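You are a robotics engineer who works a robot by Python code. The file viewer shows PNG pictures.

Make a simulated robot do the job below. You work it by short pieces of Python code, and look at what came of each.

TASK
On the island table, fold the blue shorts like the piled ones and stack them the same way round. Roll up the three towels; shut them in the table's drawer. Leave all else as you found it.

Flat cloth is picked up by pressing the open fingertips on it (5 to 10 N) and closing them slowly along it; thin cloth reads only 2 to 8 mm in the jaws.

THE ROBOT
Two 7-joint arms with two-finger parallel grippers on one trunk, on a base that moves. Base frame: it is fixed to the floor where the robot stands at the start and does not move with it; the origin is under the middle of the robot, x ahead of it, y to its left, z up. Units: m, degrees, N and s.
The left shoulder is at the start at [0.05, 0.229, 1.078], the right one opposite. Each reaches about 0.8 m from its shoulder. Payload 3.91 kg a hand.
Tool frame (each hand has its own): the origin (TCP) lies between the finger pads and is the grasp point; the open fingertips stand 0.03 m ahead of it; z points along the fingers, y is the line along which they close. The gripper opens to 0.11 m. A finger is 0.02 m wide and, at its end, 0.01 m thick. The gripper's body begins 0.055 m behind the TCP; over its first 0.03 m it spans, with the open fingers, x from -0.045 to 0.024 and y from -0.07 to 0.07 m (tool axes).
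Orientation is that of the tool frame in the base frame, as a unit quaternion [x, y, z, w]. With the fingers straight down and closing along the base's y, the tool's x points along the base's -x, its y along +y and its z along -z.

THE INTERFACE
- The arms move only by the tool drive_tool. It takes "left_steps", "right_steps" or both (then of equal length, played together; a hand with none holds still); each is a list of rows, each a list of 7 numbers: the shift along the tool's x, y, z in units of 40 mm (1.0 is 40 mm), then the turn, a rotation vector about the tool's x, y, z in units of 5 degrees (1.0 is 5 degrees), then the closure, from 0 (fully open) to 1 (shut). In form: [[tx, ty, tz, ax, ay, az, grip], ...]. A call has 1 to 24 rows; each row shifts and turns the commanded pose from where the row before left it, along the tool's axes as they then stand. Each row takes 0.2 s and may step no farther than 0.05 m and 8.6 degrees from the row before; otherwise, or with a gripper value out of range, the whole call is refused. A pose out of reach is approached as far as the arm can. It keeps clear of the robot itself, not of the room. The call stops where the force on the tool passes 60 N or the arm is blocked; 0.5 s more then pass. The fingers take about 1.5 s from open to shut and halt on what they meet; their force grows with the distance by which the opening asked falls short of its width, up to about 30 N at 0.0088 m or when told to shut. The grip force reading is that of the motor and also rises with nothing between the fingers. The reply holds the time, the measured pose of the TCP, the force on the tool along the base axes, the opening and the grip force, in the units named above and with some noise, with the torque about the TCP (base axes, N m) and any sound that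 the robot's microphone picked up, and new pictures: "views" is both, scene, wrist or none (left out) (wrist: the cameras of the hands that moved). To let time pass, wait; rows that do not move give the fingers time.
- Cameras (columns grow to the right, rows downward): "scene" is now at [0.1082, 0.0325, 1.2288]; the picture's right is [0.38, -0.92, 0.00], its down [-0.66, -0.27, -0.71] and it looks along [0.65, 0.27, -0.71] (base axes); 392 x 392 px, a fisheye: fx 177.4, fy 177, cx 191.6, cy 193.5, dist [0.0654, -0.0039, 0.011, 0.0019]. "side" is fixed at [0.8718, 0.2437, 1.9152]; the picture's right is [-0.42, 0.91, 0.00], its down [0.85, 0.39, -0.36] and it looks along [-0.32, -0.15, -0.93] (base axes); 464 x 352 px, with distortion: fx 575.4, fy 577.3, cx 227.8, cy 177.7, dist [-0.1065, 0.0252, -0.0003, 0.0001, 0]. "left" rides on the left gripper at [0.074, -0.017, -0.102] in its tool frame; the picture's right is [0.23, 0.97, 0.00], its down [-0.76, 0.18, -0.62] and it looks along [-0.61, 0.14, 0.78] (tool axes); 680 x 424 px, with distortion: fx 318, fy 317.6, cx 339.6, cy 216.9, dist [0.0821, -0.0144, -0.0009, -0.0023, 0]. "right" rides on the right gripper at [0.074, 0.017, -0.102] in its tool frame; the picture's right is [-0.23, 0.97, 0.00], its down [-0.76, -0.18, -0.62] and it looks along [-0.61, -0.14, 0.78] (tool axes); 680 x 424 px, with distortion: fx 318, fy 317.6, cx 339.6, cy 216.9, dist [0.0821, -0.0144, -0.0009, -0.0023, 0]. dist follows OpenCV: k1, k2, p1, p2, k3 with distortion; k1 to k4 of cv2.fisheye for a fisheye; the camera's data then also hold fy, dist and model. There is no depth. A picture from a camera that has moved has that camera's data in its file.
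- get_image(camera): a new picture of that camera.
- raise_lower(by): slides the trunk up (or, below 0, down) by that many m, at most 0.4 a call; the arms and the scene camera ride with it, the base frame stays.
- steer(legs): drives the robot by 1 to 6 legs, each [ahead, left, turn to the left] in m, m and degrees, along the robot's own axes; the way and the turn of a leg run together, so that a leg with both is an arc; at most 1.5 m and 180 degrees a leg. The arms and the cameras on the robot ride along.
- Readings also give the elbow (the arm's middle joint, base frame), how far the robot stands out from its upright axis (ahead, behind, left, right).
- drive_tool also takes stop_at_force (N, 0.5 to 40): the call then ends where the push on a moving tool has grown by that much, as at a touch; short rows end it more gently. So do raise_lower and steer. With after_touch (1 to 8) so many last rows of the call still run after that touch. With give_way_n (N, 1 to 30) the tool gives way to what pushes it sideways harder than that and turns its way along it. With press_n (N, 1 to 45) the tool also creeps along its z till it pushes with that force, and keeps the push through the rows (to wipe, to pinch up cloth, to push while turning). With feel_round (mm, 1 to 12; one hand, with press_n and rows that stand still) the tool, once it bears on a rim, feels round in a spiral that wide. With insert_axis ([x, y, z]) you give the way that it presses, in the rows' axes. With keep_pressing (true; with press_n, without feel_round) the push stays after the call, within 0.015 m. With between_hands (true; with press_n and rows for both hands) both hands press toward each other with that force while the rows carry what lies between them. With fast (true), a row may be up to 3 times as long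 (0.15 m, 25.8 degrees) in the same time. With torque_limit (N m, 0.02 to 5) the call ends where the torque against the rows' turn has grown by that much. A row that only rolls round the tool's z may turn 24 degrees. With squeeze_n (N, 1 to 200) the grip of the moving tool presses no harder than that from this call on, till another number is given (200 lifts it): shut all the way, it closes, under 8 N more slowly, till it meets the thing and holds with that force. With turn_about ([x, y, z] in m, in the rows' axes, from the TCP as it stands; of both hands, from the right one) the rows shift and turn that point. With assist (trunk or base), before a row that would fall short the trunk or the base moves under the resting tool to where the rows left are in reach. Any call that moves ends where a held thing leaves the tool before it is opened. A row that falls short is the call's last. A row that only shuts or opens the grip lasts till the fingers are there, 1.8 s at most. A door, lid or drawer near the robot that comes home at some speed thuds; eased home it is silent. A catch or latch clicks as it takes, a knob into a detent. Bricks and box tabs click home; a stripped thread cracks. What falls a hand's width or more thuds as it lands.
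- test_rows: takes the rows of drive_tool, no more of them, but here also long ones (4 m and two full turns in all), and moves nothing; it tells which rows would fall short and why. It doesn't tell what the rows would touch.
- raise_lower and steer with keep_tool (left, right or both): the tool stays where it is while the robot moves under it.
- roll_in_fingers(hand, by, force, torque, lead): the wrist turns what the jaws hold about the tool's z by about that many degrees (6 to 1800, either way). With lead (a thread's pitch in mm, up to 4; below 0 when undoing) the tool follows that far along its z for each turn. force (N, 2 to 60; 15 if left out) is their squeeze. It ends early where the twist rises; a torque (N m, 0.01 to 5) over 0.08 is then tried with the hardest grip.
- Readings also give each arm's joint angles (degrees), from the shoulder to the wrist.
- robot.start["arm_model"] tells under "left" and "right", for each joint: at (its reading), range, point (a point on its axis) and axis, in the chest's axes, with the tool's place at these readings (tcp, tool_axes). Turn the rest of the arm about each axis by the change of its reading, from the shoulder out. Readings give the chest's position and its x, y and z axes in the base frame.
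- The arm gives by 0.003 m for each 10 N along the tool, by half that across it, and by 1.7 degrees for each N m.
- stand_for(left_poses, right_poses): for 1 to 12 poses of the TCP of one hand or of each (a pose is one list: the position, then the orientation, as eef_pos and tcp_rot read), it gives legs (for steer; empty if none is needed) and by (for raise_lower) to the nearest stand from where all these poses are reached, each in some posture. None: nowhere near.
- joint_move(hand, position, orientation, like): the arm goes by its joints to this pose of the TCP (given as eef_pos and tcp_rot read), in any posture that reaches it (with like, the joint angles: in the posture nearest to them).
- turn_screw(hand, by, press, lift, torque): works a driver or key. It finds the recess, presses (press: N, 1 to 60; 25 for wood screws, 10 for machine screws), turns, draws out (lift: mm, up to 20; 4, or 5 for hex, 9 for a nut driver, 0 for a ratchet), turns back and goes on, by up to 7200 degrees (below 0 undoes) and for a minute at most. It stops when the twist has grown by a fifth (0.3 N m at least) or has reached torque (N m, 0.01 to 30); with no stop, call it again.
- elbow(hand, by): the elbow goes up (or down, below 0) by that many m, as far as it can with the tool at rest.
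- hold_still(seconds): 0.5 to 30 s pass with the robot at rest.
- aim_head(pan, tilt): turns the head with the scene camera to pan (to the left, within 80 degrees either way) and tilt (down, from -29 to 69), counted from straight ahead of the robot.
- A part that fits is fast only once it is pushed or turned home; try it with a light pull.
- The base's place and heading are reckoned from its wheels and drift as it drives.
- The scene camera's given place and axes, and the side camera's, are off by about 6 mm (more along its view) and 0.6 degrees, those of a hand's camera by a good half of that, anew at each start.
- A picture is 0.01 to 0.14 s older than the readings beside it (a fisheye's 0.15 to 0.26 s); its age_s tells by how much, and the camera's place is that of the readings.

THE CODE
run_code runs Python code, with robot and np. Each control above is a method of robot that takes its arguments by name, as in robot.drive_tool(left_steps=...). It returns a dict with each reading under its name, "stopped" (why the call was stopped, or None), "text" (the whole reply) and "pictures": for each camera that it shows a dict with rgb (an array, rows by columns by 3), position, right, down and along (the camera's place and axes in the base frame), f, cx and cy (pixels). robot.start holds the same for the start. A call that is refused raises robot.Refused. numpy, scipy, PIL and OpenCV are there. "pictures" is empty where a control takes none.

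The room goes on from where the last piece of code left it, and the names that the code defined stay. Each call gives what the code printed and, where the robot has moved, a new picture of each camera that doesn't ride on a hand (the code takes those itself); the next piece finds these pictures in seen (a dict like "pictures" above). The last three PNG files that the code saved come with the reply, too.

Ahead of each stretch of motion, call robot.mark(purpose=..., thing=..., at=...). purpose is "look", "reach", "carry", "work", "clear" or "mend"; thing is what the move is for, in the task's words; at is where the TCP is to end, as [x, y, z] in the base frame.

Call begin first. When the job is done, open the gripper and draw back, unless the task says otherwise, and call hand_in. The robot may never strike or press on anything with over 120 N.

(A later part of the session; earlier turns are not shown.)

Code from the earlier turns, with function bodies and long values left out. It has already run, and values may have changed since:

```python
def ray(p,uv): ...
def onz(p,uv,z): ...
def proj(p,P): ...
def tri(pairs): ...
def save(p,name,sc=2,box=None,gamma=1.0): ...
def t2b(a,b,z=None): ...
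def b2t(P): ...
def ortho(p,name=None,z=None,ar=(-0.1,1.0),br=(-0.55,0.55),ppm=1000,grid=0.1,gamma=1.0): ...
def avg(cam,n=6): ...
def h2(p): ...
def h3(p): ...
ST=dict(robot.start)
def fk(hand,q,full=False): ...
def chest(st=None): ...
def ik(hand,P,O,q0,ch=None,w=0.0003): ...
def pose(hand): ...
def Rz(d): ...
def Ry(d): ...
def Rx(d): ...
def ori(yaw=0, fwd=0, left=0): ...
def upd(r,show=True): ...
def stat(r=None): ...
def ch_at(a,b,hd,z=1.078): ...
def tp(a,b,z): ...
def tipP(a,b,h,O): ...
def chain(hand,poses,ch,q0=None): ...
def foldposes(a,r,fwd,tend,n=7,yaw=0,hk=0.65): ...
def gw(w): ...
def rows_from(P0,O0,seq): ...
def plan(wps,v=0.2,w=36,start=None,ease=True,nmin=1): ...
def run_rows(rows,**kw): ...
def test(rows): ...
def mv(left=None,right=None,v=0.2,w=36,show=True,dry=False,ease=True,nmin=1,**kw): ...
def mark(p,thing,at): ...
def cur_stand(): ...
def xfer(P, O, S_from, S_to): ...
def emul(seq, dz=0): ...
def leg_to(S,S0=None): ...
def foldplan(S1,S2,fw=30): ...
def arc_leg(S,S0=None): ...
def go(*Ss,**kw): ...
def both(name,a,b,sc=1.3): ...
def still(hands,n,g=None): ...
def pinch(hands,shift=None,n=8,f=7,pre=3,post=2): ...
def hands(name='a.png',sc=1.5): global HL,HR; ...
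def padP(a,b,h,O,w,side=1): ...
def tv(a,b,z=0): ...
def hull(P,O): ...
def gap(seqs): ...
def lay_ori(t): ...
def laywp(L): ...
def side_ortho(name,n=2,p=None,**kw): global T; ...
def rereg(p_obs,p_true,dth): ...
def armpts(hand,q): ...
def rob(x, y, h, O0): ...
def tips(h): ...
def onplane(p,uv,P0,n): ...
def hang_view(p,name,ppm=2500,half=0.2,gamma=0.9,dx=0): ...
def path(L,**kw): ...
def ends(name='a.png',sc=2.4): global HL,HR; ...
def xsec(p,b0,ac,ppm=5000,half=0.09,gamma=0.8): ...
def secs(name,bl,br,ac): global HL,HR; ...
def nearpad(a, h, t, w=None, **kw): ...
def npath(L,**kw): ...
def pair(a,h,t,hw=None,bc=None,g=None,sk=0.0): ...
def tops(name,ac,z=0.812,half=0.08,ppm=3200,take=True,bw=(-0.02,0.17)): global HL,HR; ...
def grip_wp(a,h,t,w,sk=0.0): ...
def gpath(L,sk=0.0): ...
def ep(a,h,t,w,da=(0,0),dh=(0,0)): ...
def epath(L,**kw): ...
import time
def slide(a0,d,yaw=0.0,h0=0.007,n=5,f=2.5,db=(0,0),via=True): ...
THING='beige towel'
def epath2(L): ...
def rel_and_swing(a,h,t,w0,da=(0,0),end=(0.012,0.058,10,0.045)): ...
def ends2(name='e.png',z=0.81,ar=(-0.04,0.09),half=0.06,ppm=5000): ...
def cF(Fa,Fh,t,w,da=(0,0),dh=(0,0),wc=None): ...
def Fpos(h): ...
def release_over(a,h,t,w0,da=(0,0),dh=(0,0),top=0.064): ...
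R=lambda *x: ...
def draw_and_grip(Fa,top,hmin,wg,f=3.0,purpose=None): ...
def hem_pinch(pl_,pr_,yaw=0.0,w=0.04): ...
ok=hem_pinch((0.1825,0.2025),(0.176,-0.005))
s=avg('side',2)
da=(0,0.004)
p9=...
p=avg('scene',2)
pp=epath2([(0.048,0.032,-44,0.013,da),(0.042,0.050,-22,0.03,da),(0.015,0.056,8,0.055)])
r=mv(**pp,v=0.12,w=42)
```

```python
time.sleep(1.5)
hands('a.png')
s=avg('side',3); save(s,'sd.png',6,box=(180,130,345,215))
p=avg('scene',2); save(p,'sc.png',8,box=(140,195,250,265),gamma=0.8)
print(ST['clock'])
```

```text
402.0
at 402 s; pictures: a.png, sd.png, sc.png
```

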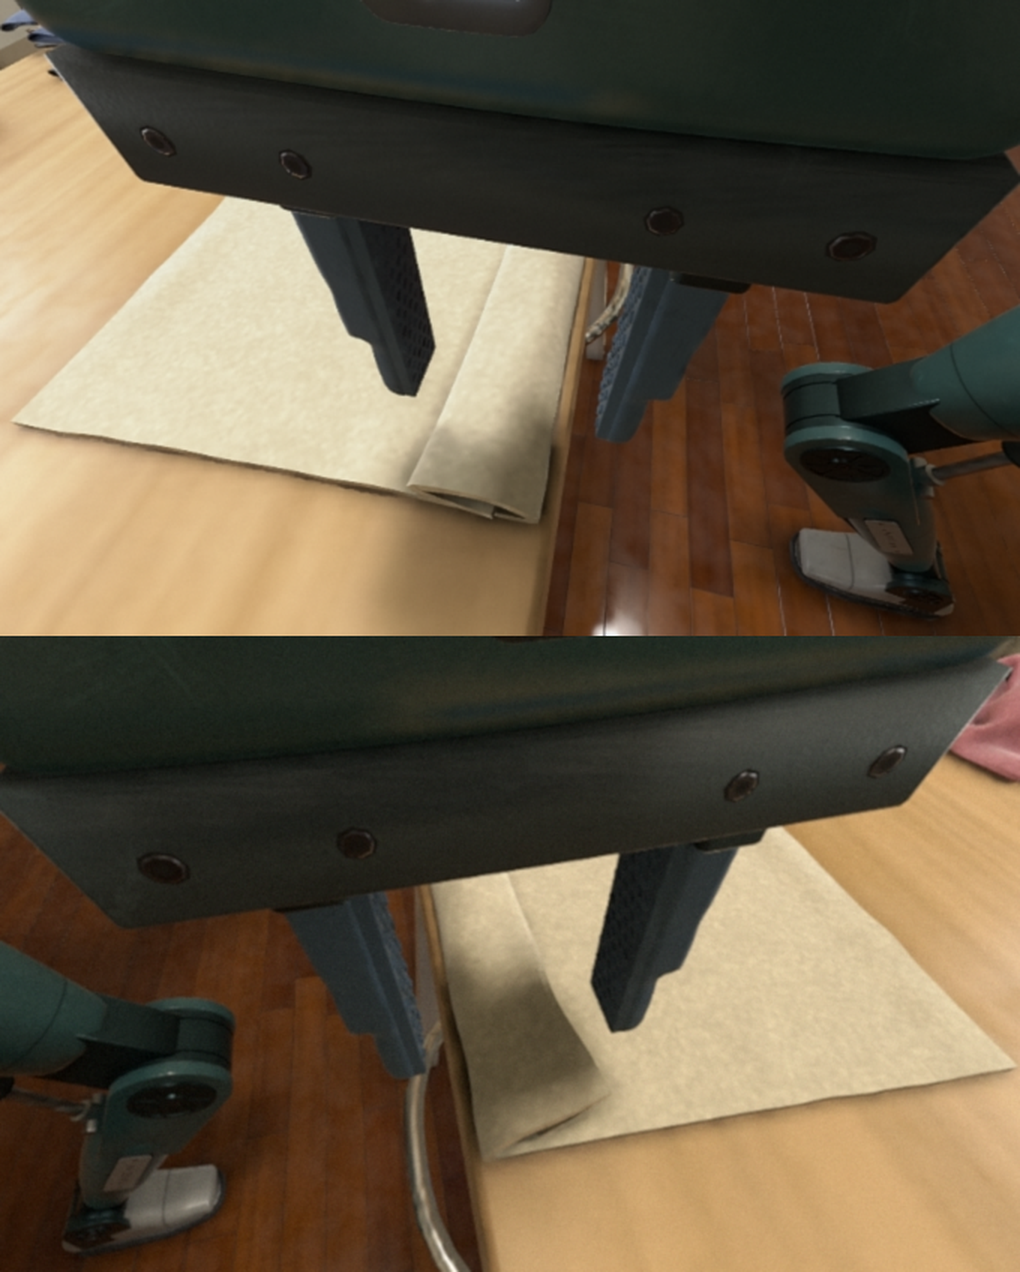

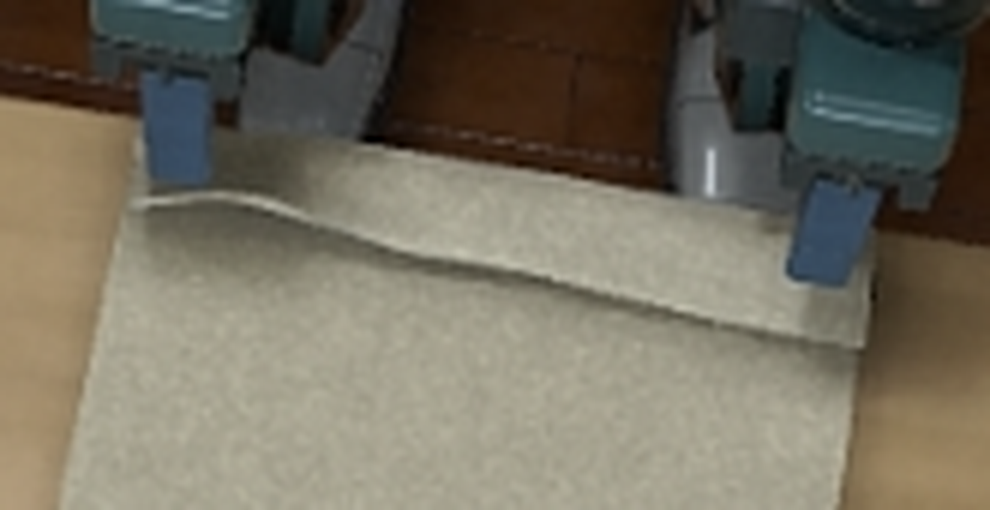

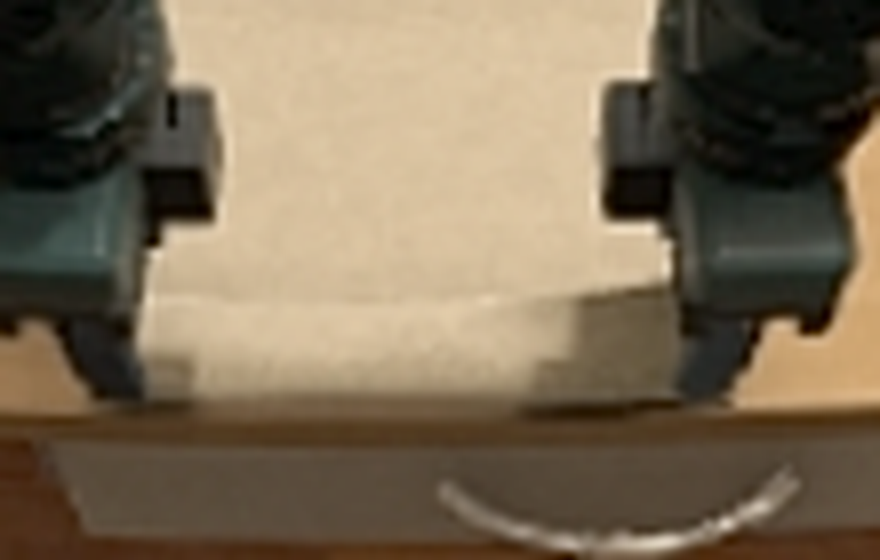

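```python
BC=0.098; HWt=0.099
ok=draw_and_grip((0.039,0.038),0.034,0.009,0.011)
hands('a0.png',sc=1.0)
wl,wr=ST['left_grip_width'],ST['right_grip_width']
if ok and min(wl,wr)>0.0055:
    pf=epath2([(0.003,0.019,40,0),(0.010,0.031,0,0),(0.026,0.031,-40,0),(0.024,0.021,-51,0)])
    r=mv(**pf,dry=True,w=42)
    if 'every row' in r['text']:
        mark('work',THING,pf['left'][-1][0])
        r=mv(**pf,w=42)
hands('a.png')
side_ortho('s0.png',n=2,ar=(-0.08,0.26),br=(-0.1,0.27),ppm=2200,grid=0.02)
```

```text
7 rows: every row is in reach
touch True [0.0084 0.0084] [1.4, -0.8, 3.1] [-2.8, 2.5, 2.3]
drawn [2.2, -0.4, 3.3] [-1.4, 3.1, 4.9]
l tab [-0.035   0.1971  0.8209] z [ 0.9103 -0.0033 -0.4138] F [1.5, -1.0, 1.0] w 0.0109 gf 29.8 q [  65   28 -124  127  -16 -103   28]
r tab [-0.0418 -0.0012  0.8187] z [ 0.9126  0.0044 -0.4088] F [-3.2, 3.5, 1.2] w 0.0109 gf 28.4 q [  62   29 -123  127  -19 -103   26]
base [-0.4067  0.0972] 0.0 chest z 1.1368 t 409.2
15 rows: every row is in reach
l tab [0.0402 0.1966 0.8426] z [-0.7756 -0.0023 -0.6312] F [-0.2, -2.1, 2.0] w 0.008 gf 21.9 q [  74    7  -97   40  116 -115  -53]
r tab [ 0.0346 -0.001   0.84  ] z [-0.7796  0.0002 -0.6263] F [1.4, -1.0, 1.7] w 0.008 gf 18.9 q [  74    8  -97   43  117 -114  -52]
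base [-0.4067  0.0972] 0.0 chest z 1.137 t 412.6
  > left joints allow a turn about the tool's z of: [120.0, -230.0]
  > right joints allow a turn about the tool's z of: [230.0, -120.0]
  err left 1.1 mm 0.3 deg
  err right 0.2 mm 0.2 deg
at 413 s; pictures: scene, side, a0.png, a.png, s0.png
```

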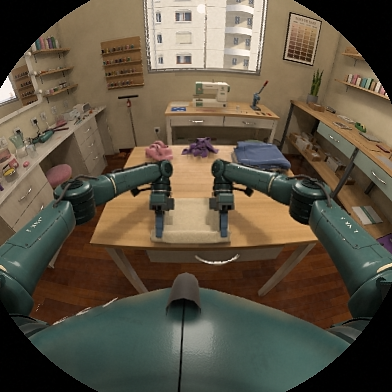

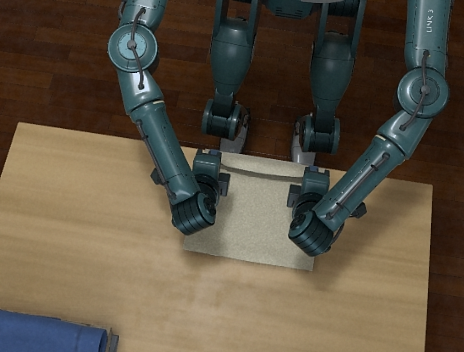

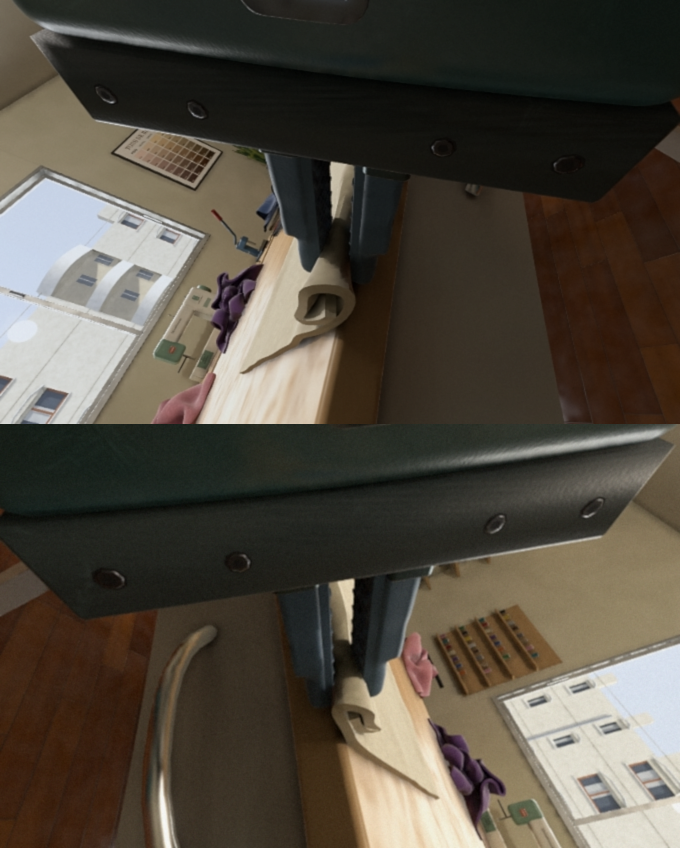

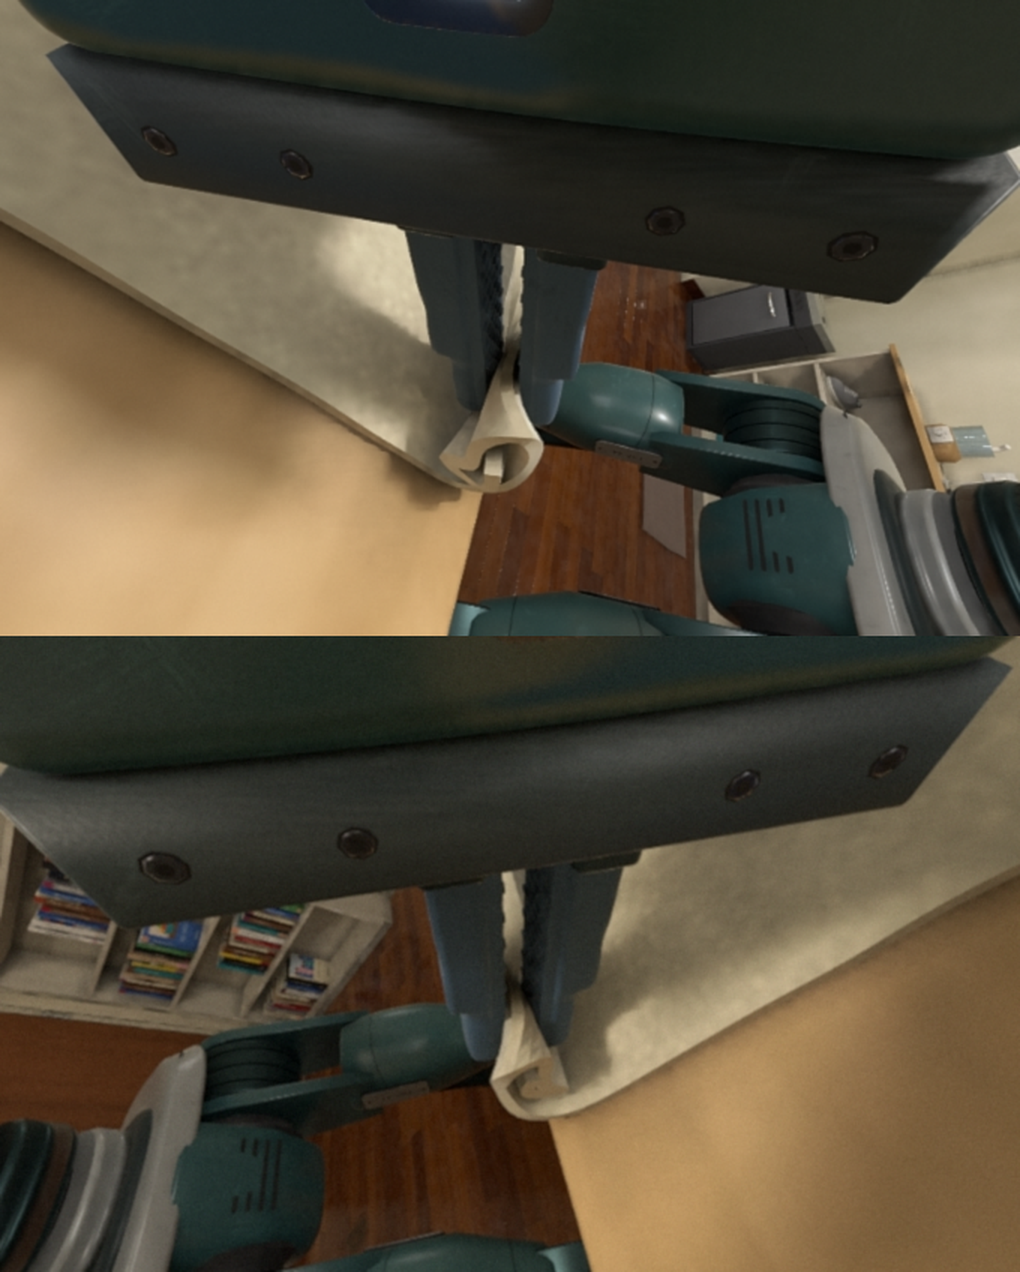

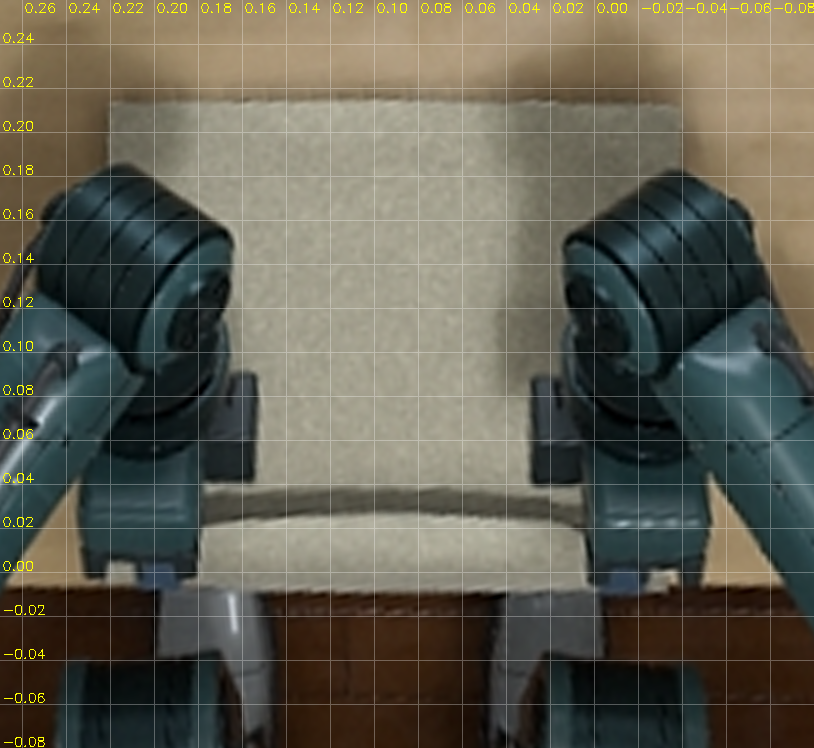

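```python
def release_deep(a,h,t,w0,d=0.033,da=(0,0),dh=(0,0),top=0.064):
    mark('clear',THING,ep(0.015,top,8,0.06)[0][0])
    k=d/0.033
    pp=epath2([(a+0.001,h+0.003,t+1,w0,da,dh),(a+0.004,h+0.005,t+2,w0,da,dh),(a+0.019*k,h+0.014*k,t+6,w0,da,dh),(a+0.033*k,h+0.025*k,t+13,w0,da,dh)])
    rows={q:rows_from(*pose(q),pp[q]) for q in pp}
    r=test(rows)
    if 'every row' not in r['text']: print(r['text']); return False
    run_rows(rows)
    mv(**epath2([(a+0.022,top-0.002,-18,0.045),(0.015,top,8,0.065)]),v=0.12,w=42)
    return True
release_deep(0.024,0.021,-51,0.018)
hands('a.png')
side_ortho('s0.png',n=2,ar=(-0.08,0.26),br=(-0.1,0.27),ppm=2200,grid=0.02)
ends2(z=0.812)
```

```text
l tab [0.0037 0.1971 0.8957] z [ 0.1357  0.0007 -0.9907] F [0.0, -0.8, 0.4] w 0.0646 gf 0.0 q [  90   34 -100  114   78  -80   -8]
r tab [-0.0024 -0.0009  0.8932] z [ 0.1441 -0.001  -0.9896] F [-0.3, 0.0, -0.3] w 0.065 gf 0.1 q [  91   34 -102  116   77  -79   -6]
base [-0.4067  0.0972] 0.0 chest z 1.1381 t 415.9
  > left joints allow a turn about the tool's z of: [160.0, -180.0]
  > right joints allow a turn about the tool's z of: [180.0, -160.0]
  err left 0.6 mm 0.4 deg
  err right 0.9 mm 0.3 deg
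at 416 s; pictures: scene, side, a.png, s0.png, e.png
```

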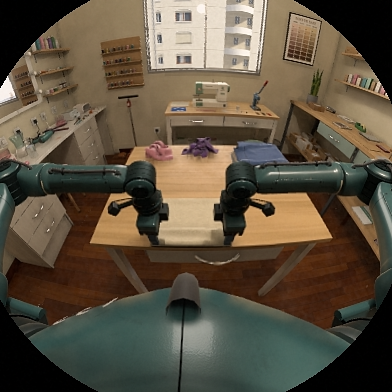

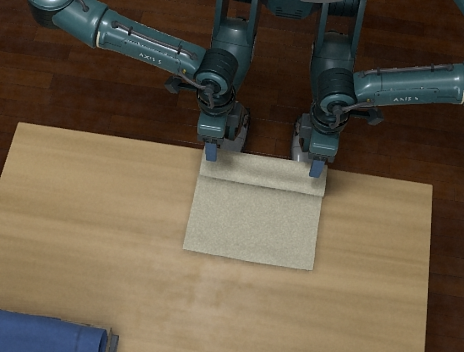

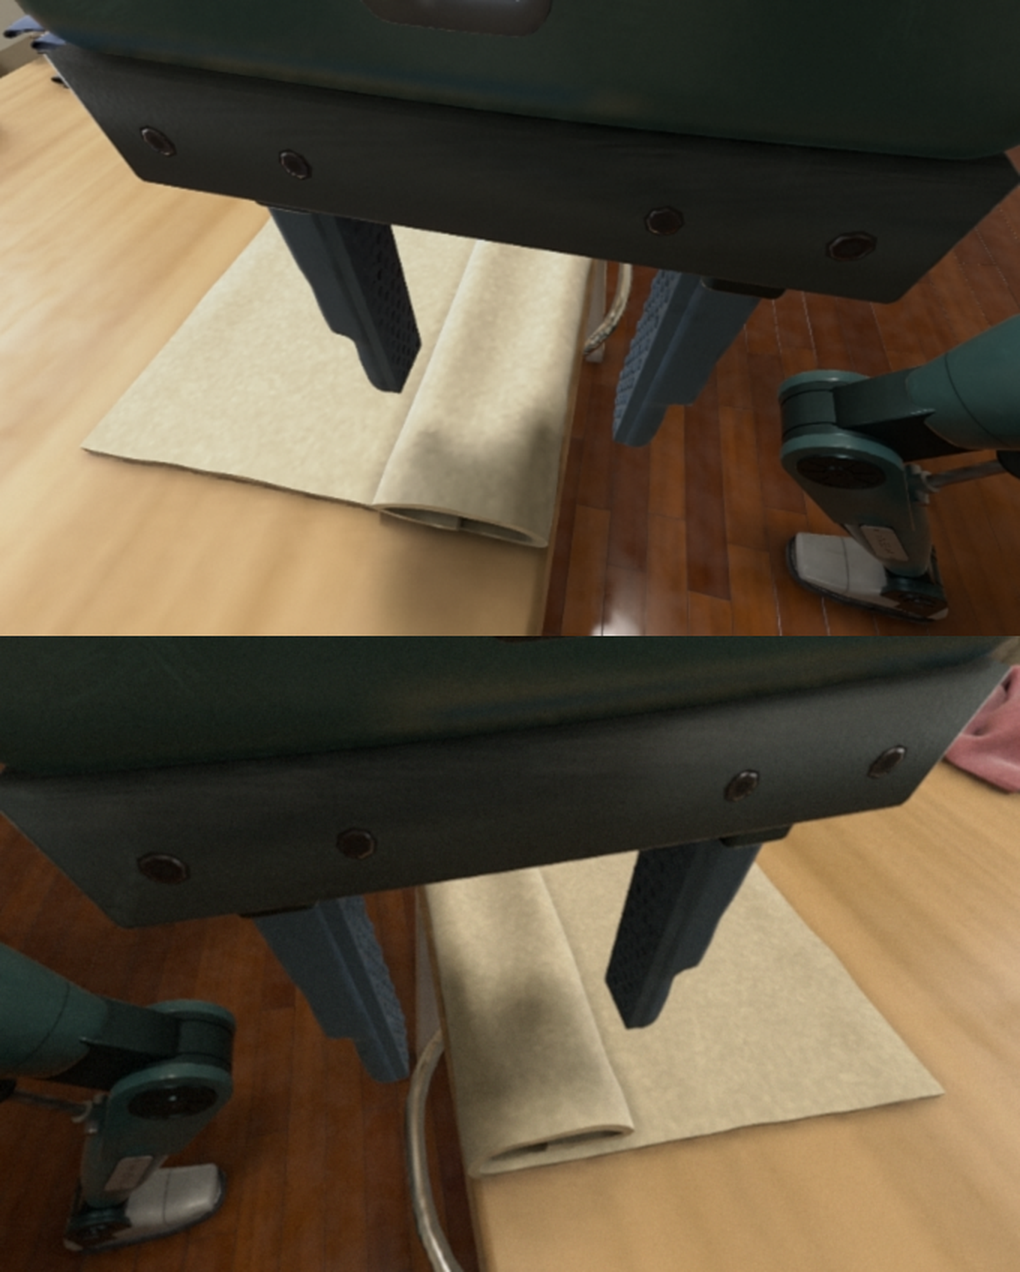

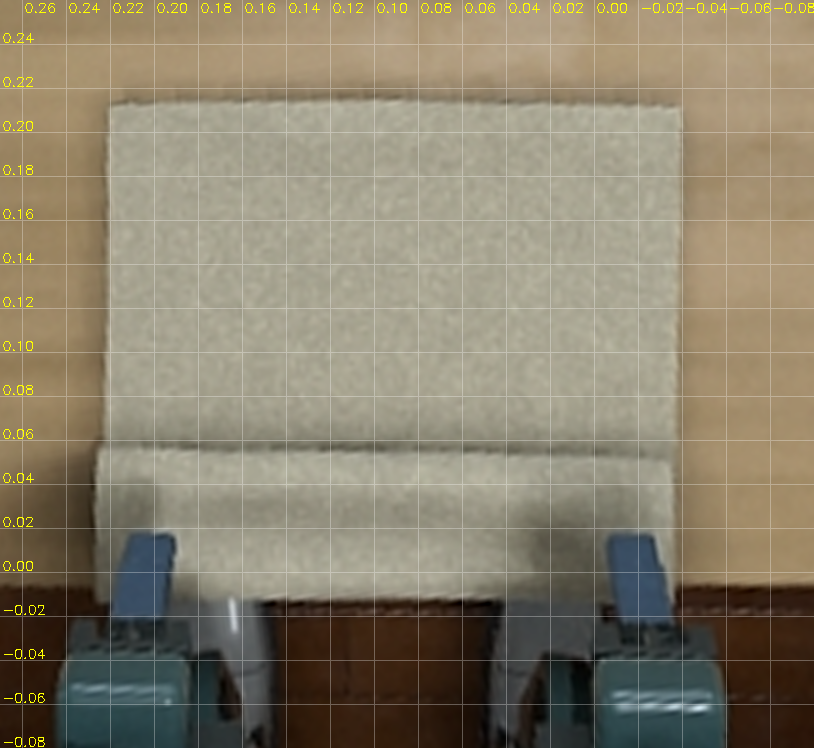

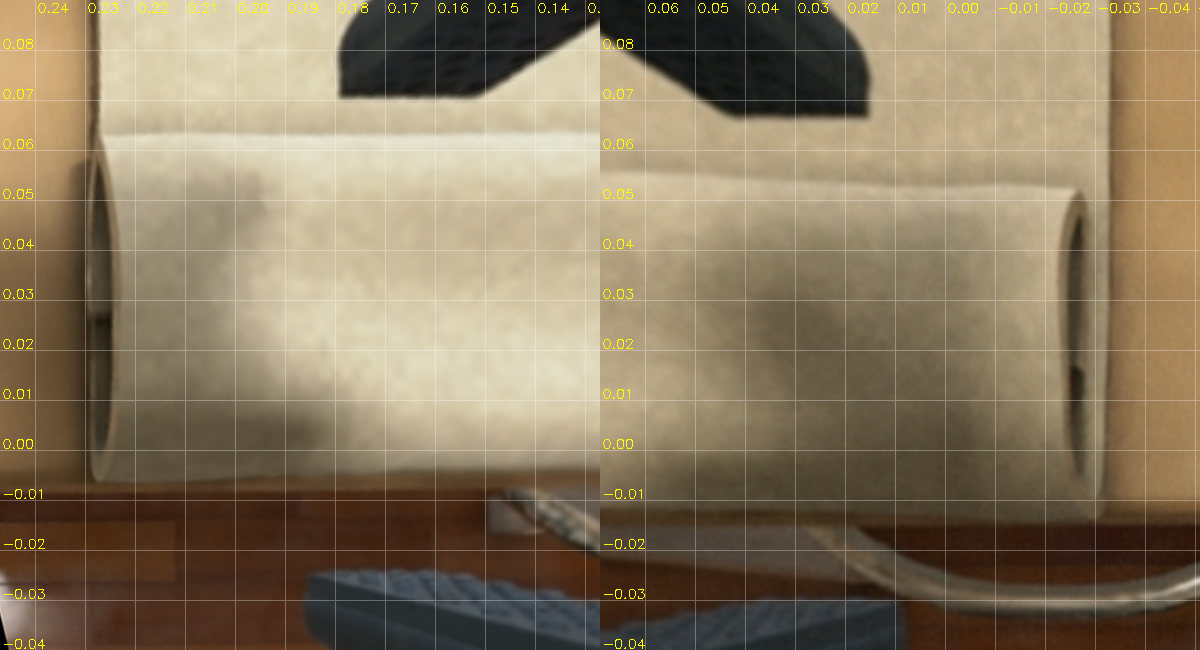

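```python
BC=0.0975; HWt=0.103
p4=epath([(0.08,0.058,3,0.045),(0.15,0.04,0,0.04)])
mark('mend',THING,p4['left'][-1][0])
r=mv(**p4,w=42)
pl=avg('left',2); pr=avg('right',2)
ortho(pl,'l.png',z=0.804,ar=(0.15,0.25),br=(0.13,0.26),ppm=4000,grid=0.01)
ortho(pr,'r.png',z=0.804,ar=(0.15,0.25),br=(-0.06,0.07),ppm=4000,grid=0.01)
```

```text
l tab [0.1439 0.2001 0.8719] z [-0.006  -0.0019 -1.    ] F [0.0, -0.8, 0.1] w 0.041 gf 0.0 q [ 85  20 -96  70  89 -81 -40]
r tab [ 0.1381 -0.005   0.8694] z [-0.0025 -0.0068 -1.    ] F [-0.1, -0.5, -0.1] w 0.0403 gf 0.0 q [ 86  21 -99  72  90 -80 -39]
base [-0.4067  0.0972] 0.0 chest z 1.138 t 417.3
  > left joints allow a turn about the tool's z of: [130.0, -210.0]
  > right joints allow a turn about the tool's z of: [210.0, -130.0]
  err left 0.6 mm 0.4 deg
  err right 1.0 mm 0.4 deg
at 417 s; pictures: scene, side, l.png, r.png
```

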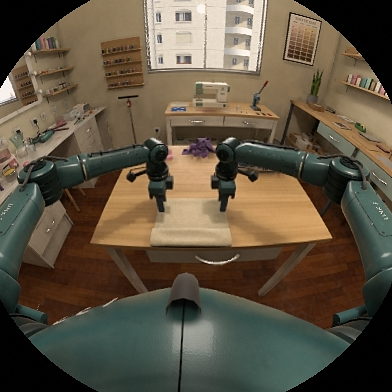

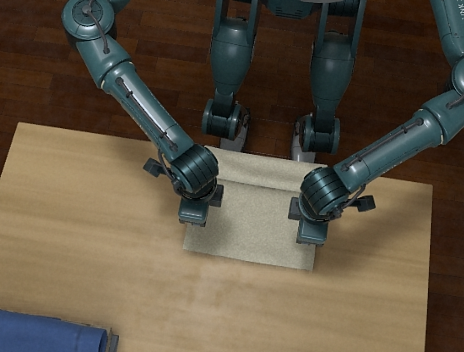

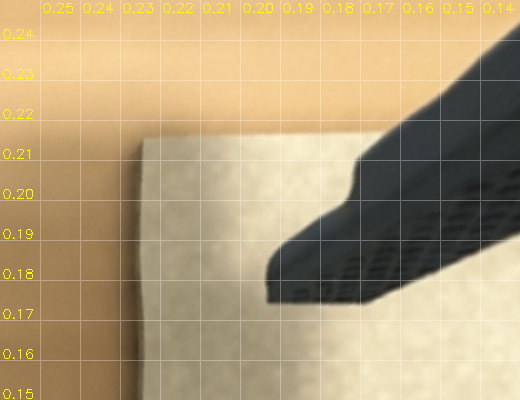

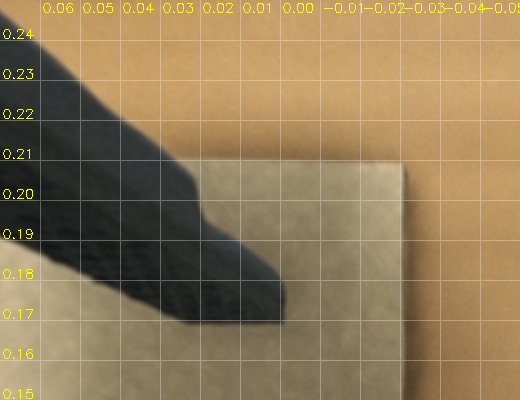

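```python
ok=hem_pinch((0.184,0.2005),(0.178,-0.007))
BC=0.0968; HWt=0.1045
da=(0,0.0)
if ok:
    p8=epath2([(0.195,0.05,3,0),(0.22,0.16,12,0,da),(0.255,0.26,24,0,da),(0.268,0.305,29,0,da)])
    r=mv(**p8,dry=True)
    if 'every row' in r['text']:
        mark('work',THING,p8['left'][-1][0])
        r=mv(**p8,v=0.15,show=False)
        time.sleep(1.0)
        s=avg('side',2); save(s,'sd.png',4,box=(120,190,360,330))
        pA=epath2([(0.243,0.297,27,0),(0.215,0.262,22,0),(0.16,0.195,14,0),(0.085,0.112,-4,0),(0.024,0.046,-30,0),(0.008,0.028,-44,0)])
        r=mv(**pA,dry=True,v=0.14)
        if 'every row' in r['text']:
            mark('work',THING,pA['left'][-1][0])
            r=mv(**pA,v=0.14)
hands('a.png')
side_ortho('s0.png',n=2,ar=(-0.08,0.30),br=(-0.1,0.27),ppm=2200,grid=0.02)
```

```text
l tab [0.1846 0.1999 0.8363] z [ 0.0096 -0.0029 -1.    ] F [-0.6, -1.5, 7.4] w 0.0064 gf 4.3 q [ 82  12 -98  52  89 -77 -50]
r tab [ 0.1778 -0.007   0.8306] z [ 0.0053  0.0063 -1.    ] F [-0.9, -0.2, 7.5] w 0.0067 gf 3.8 q [ 81  14 -98  55  89 -77 -49]
base [-0.4067  0.0972] 0.0 chest z 1.1374 t 427.3
  > left_mean force: [-0.36, -0.97, 6.58]
  > right_mean force: [-0.62, -0.33, 6.47]
  > left joints allow a turn about the tool's z of: [120.0, -220.0]
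  > right joints allow a turn about the tool's z of: [220.0, -120.0]
9 rows: every row is in reach
16 rows: every row is in reach
l tab [0.0224 0.2013 0.8517] z [-0.692  -0.003  -0.7219] F [-0.6, -1.2, 0.8] w 0.0038 gf 29.8 q [  77   16  -96   61  115 -106  -44]
r tab [ 0.0157 -0.0079  0.8494] z [-0.6977 -0.0004 -0.7164] F [1.7, -1.3, 0.8] w 0.0042 gf 29.9 q [  76   18  -96   63  115 -106  -43]
base [-0.4067  0.0972] 0.0 chest z 1.1381 t 435.2
  > left joints allow a turn about the tool's z of: [130.0, -230.0]
  > right joints allow a turn about the tool's z of: [230.0, -130.0]
  err left 0.1 mm 0.3 deg
  err right 0.7 mm 0.2 deg
at 435 s; pictures: scene, side, sd.png, a.png, s0.png
```

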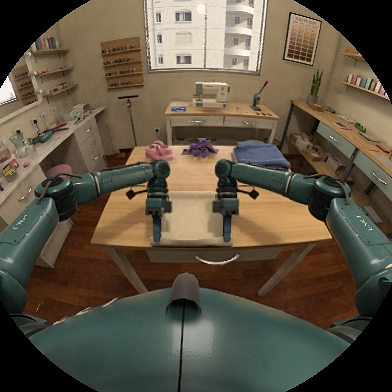

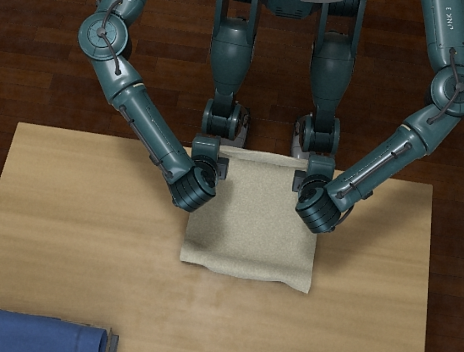

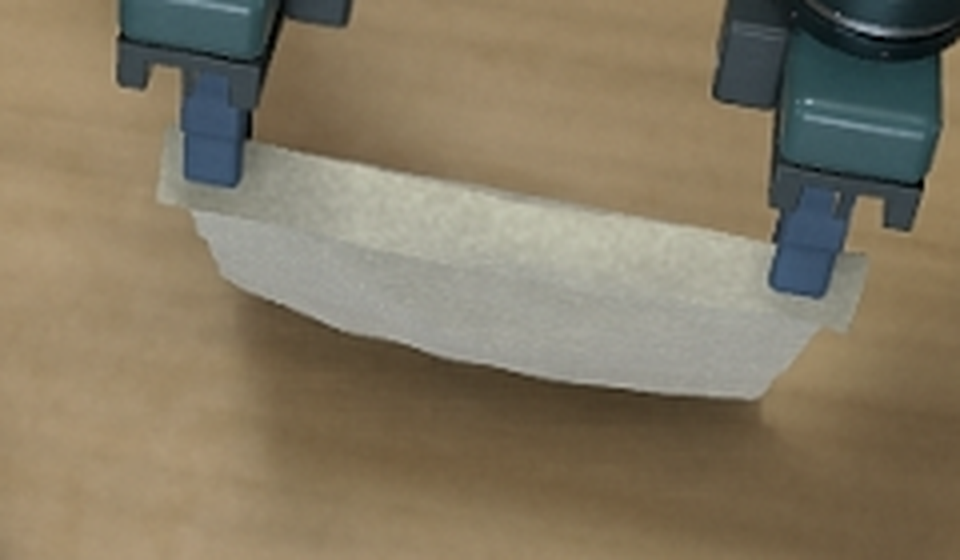

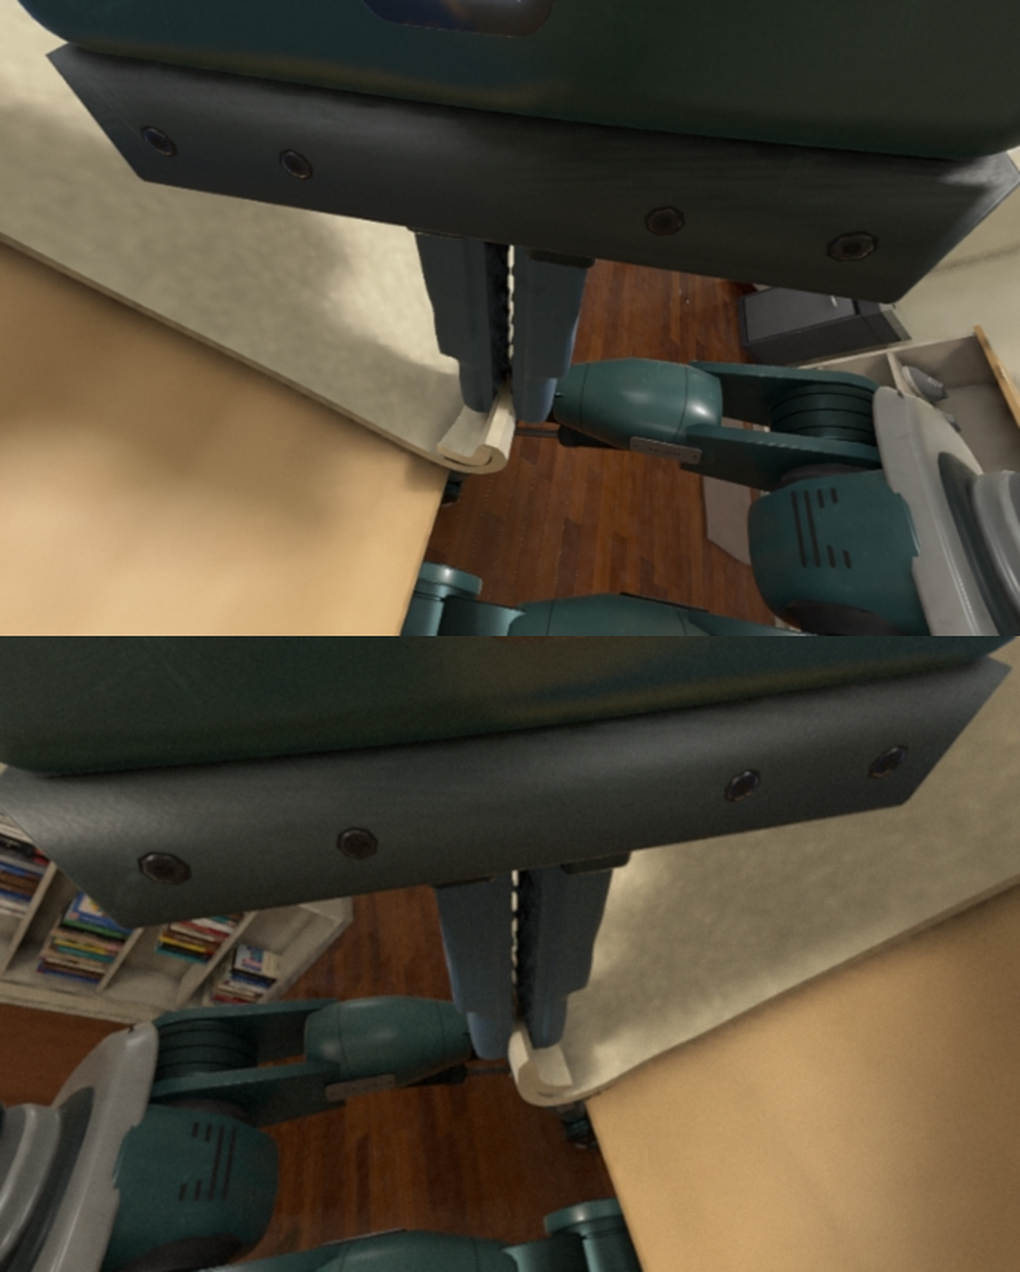

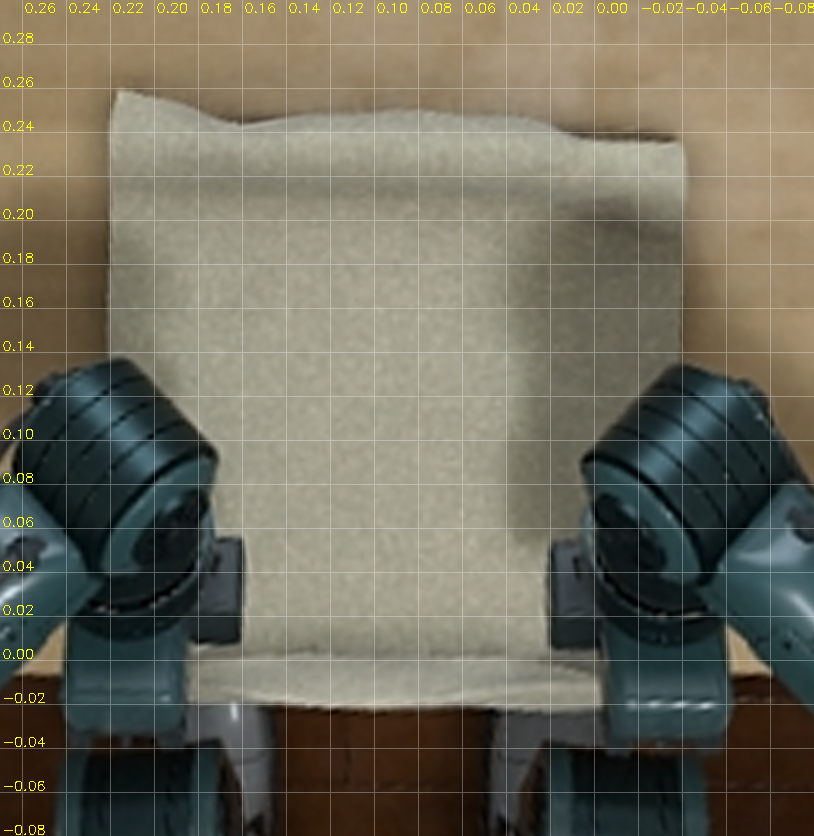

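```python
HWt=0.105
pB=epath2([(0.020,0.031,-50,0),(0.034,0.023,-48,0),(0.044,0.017,-44,0)])
r=mv(**pB,dry=True,v=0.05)
if 'every row' in r['text']:
    mark('work',THING,pB['left'][-1][0])
    r=mv(**pB,v=0.05)
hands('a.png')
side_ortho('s0.png',n=2,ar=(-0.08,0.30),br=(-0.1,0.27),ppm=2200,grid=0.02)
```

```text
5 rows: every row is in reach
l tab [0.0585 0.2024 0.841 ] z [-0.7003  0.0015 -0.7138] F [-1.0, -2.2, 1.2] w 0.0038 gf 29.7 q [  77    8 -100   41  115 -110  -55]
r tab [ 0.0533 -0.0079  0.8397] z [-0.6912 -0.0045 -0.7227] F [1.0, -1.3, 1.3] w 0.0042 gf 29.8 q [  77   10 -100   46  115 -108  -53]
base [-0.4067  0.0972] 0.0 chest z 1.1366 t 436.6
  > left joints allow a turn about the tool's z of: [120.0, -230.0]
  > right joints allow a turn about the tool's z of: [230.0, -120.0]
  err left 0.7 mm 0.5 deg
  err right 1.5 mm 0.4 deg
at 437 s; pictures: scene, side, a.png, s0.png
```

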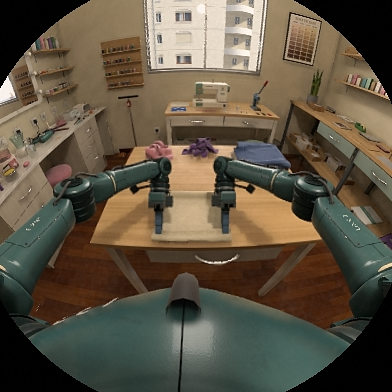

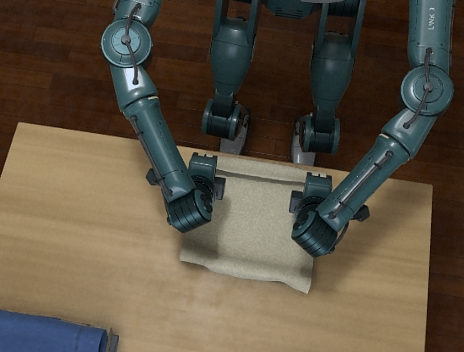

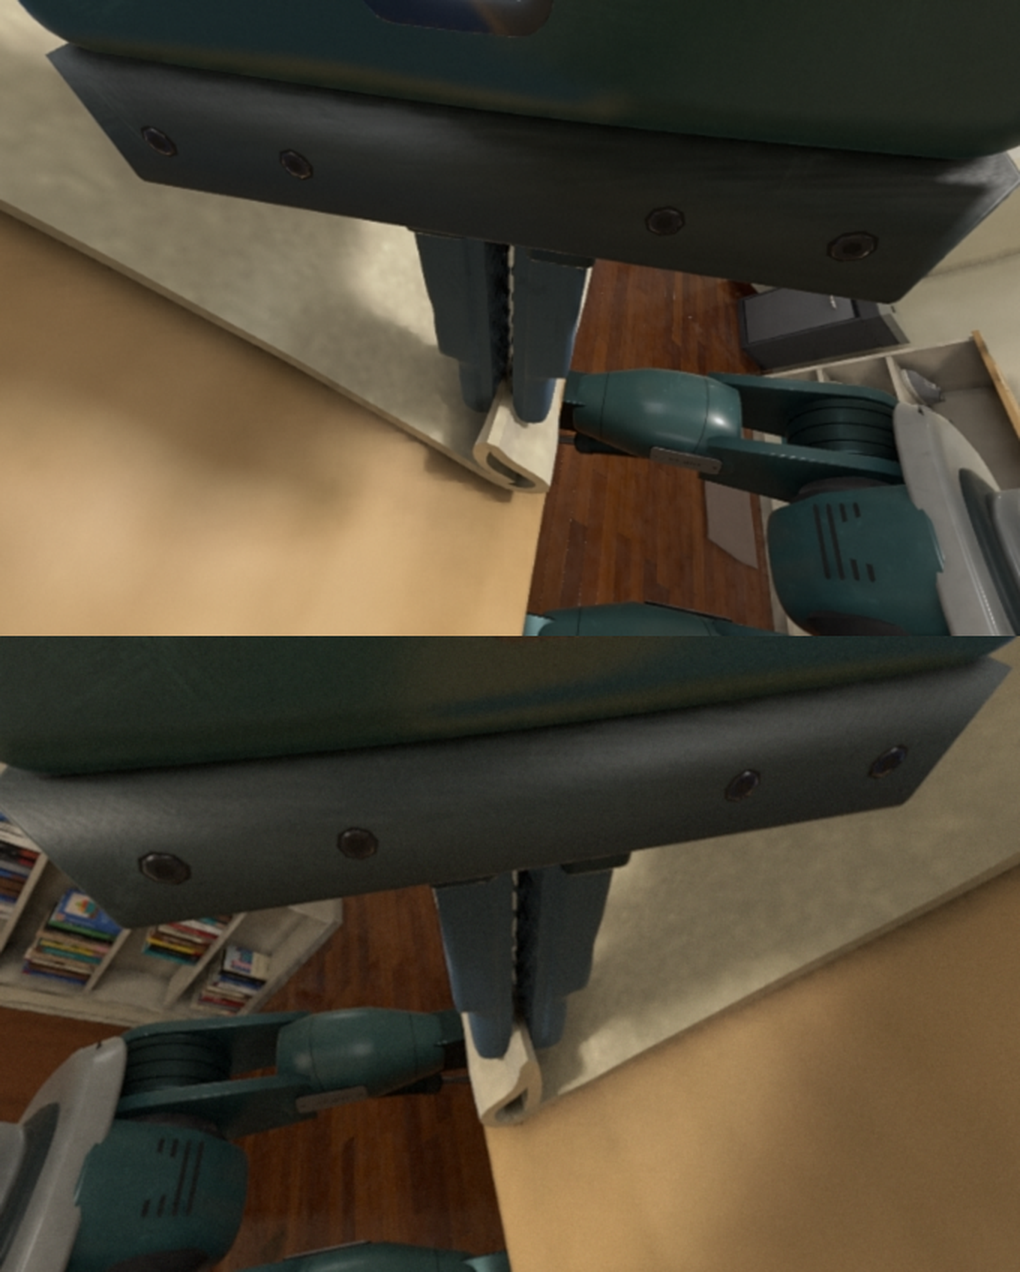

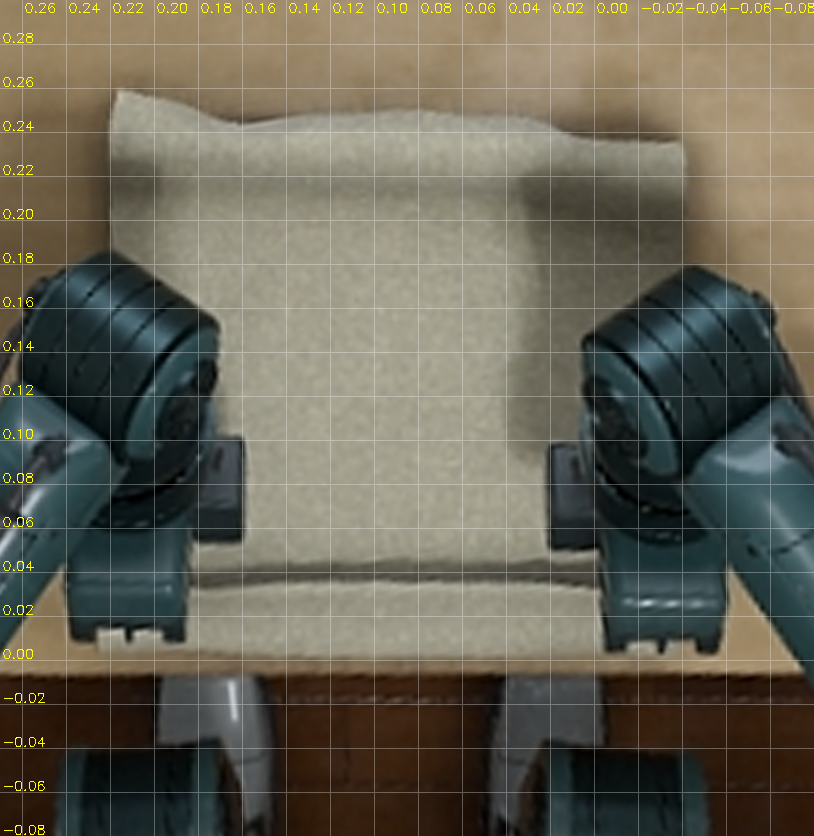

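```python
pB=epath2([(0.031,0.0165,-48,0)])
mark('work',THING,pB['left'][-1][0])
r=mv(**pB,v=0.04,show=False)
hands('a0.png',sc=1.2)
side_ortho('s0.png',n=2,ar=(-0.08,0.30),br=(-0.1,0.27),ppm=2000,grid=0.02)
mark('clear',THING,ep(0.015,0.056,8,0.05)[1][0])
r=run_rows({'right':[[0,0,0,0,0,0,gw(0.013)]]})
pp=epath2([(0.043,0.030,-44,0.013),(0.040,0.048,-22,0.03),(0.015,0.054,8,0.05)])
r=mv(right=pp['right'],v=0.12,w=42)
hands('a.png')
```

```text
l tab [0.0473 0.2017 0.8385] z [-0.7397 -0.0019 -0.6729] F [-0.2, -1.1, 1.6] w 0.0038 gf 30.6 q [  76    8  -99   42  116 -112  -54]
r tab [-0.0014 -0.008   0.8839] z [ 0.1372  0.0013 -0.9905] F [0.1, 0.0, -0.5] w 0.0506 gf 0.0 q [  90   36 -102  116   76  -78   -7]
base [-0.4067  0.0972] 0.0 chest z 1.1366 t 440.5
  > right joints allow a turn about the tool's z of: [180.0, -160.0]
  err right 0.4 mm 0.2 deg
at 441 s; pictures: scene, side, a0.png, s0.png, a.png
```

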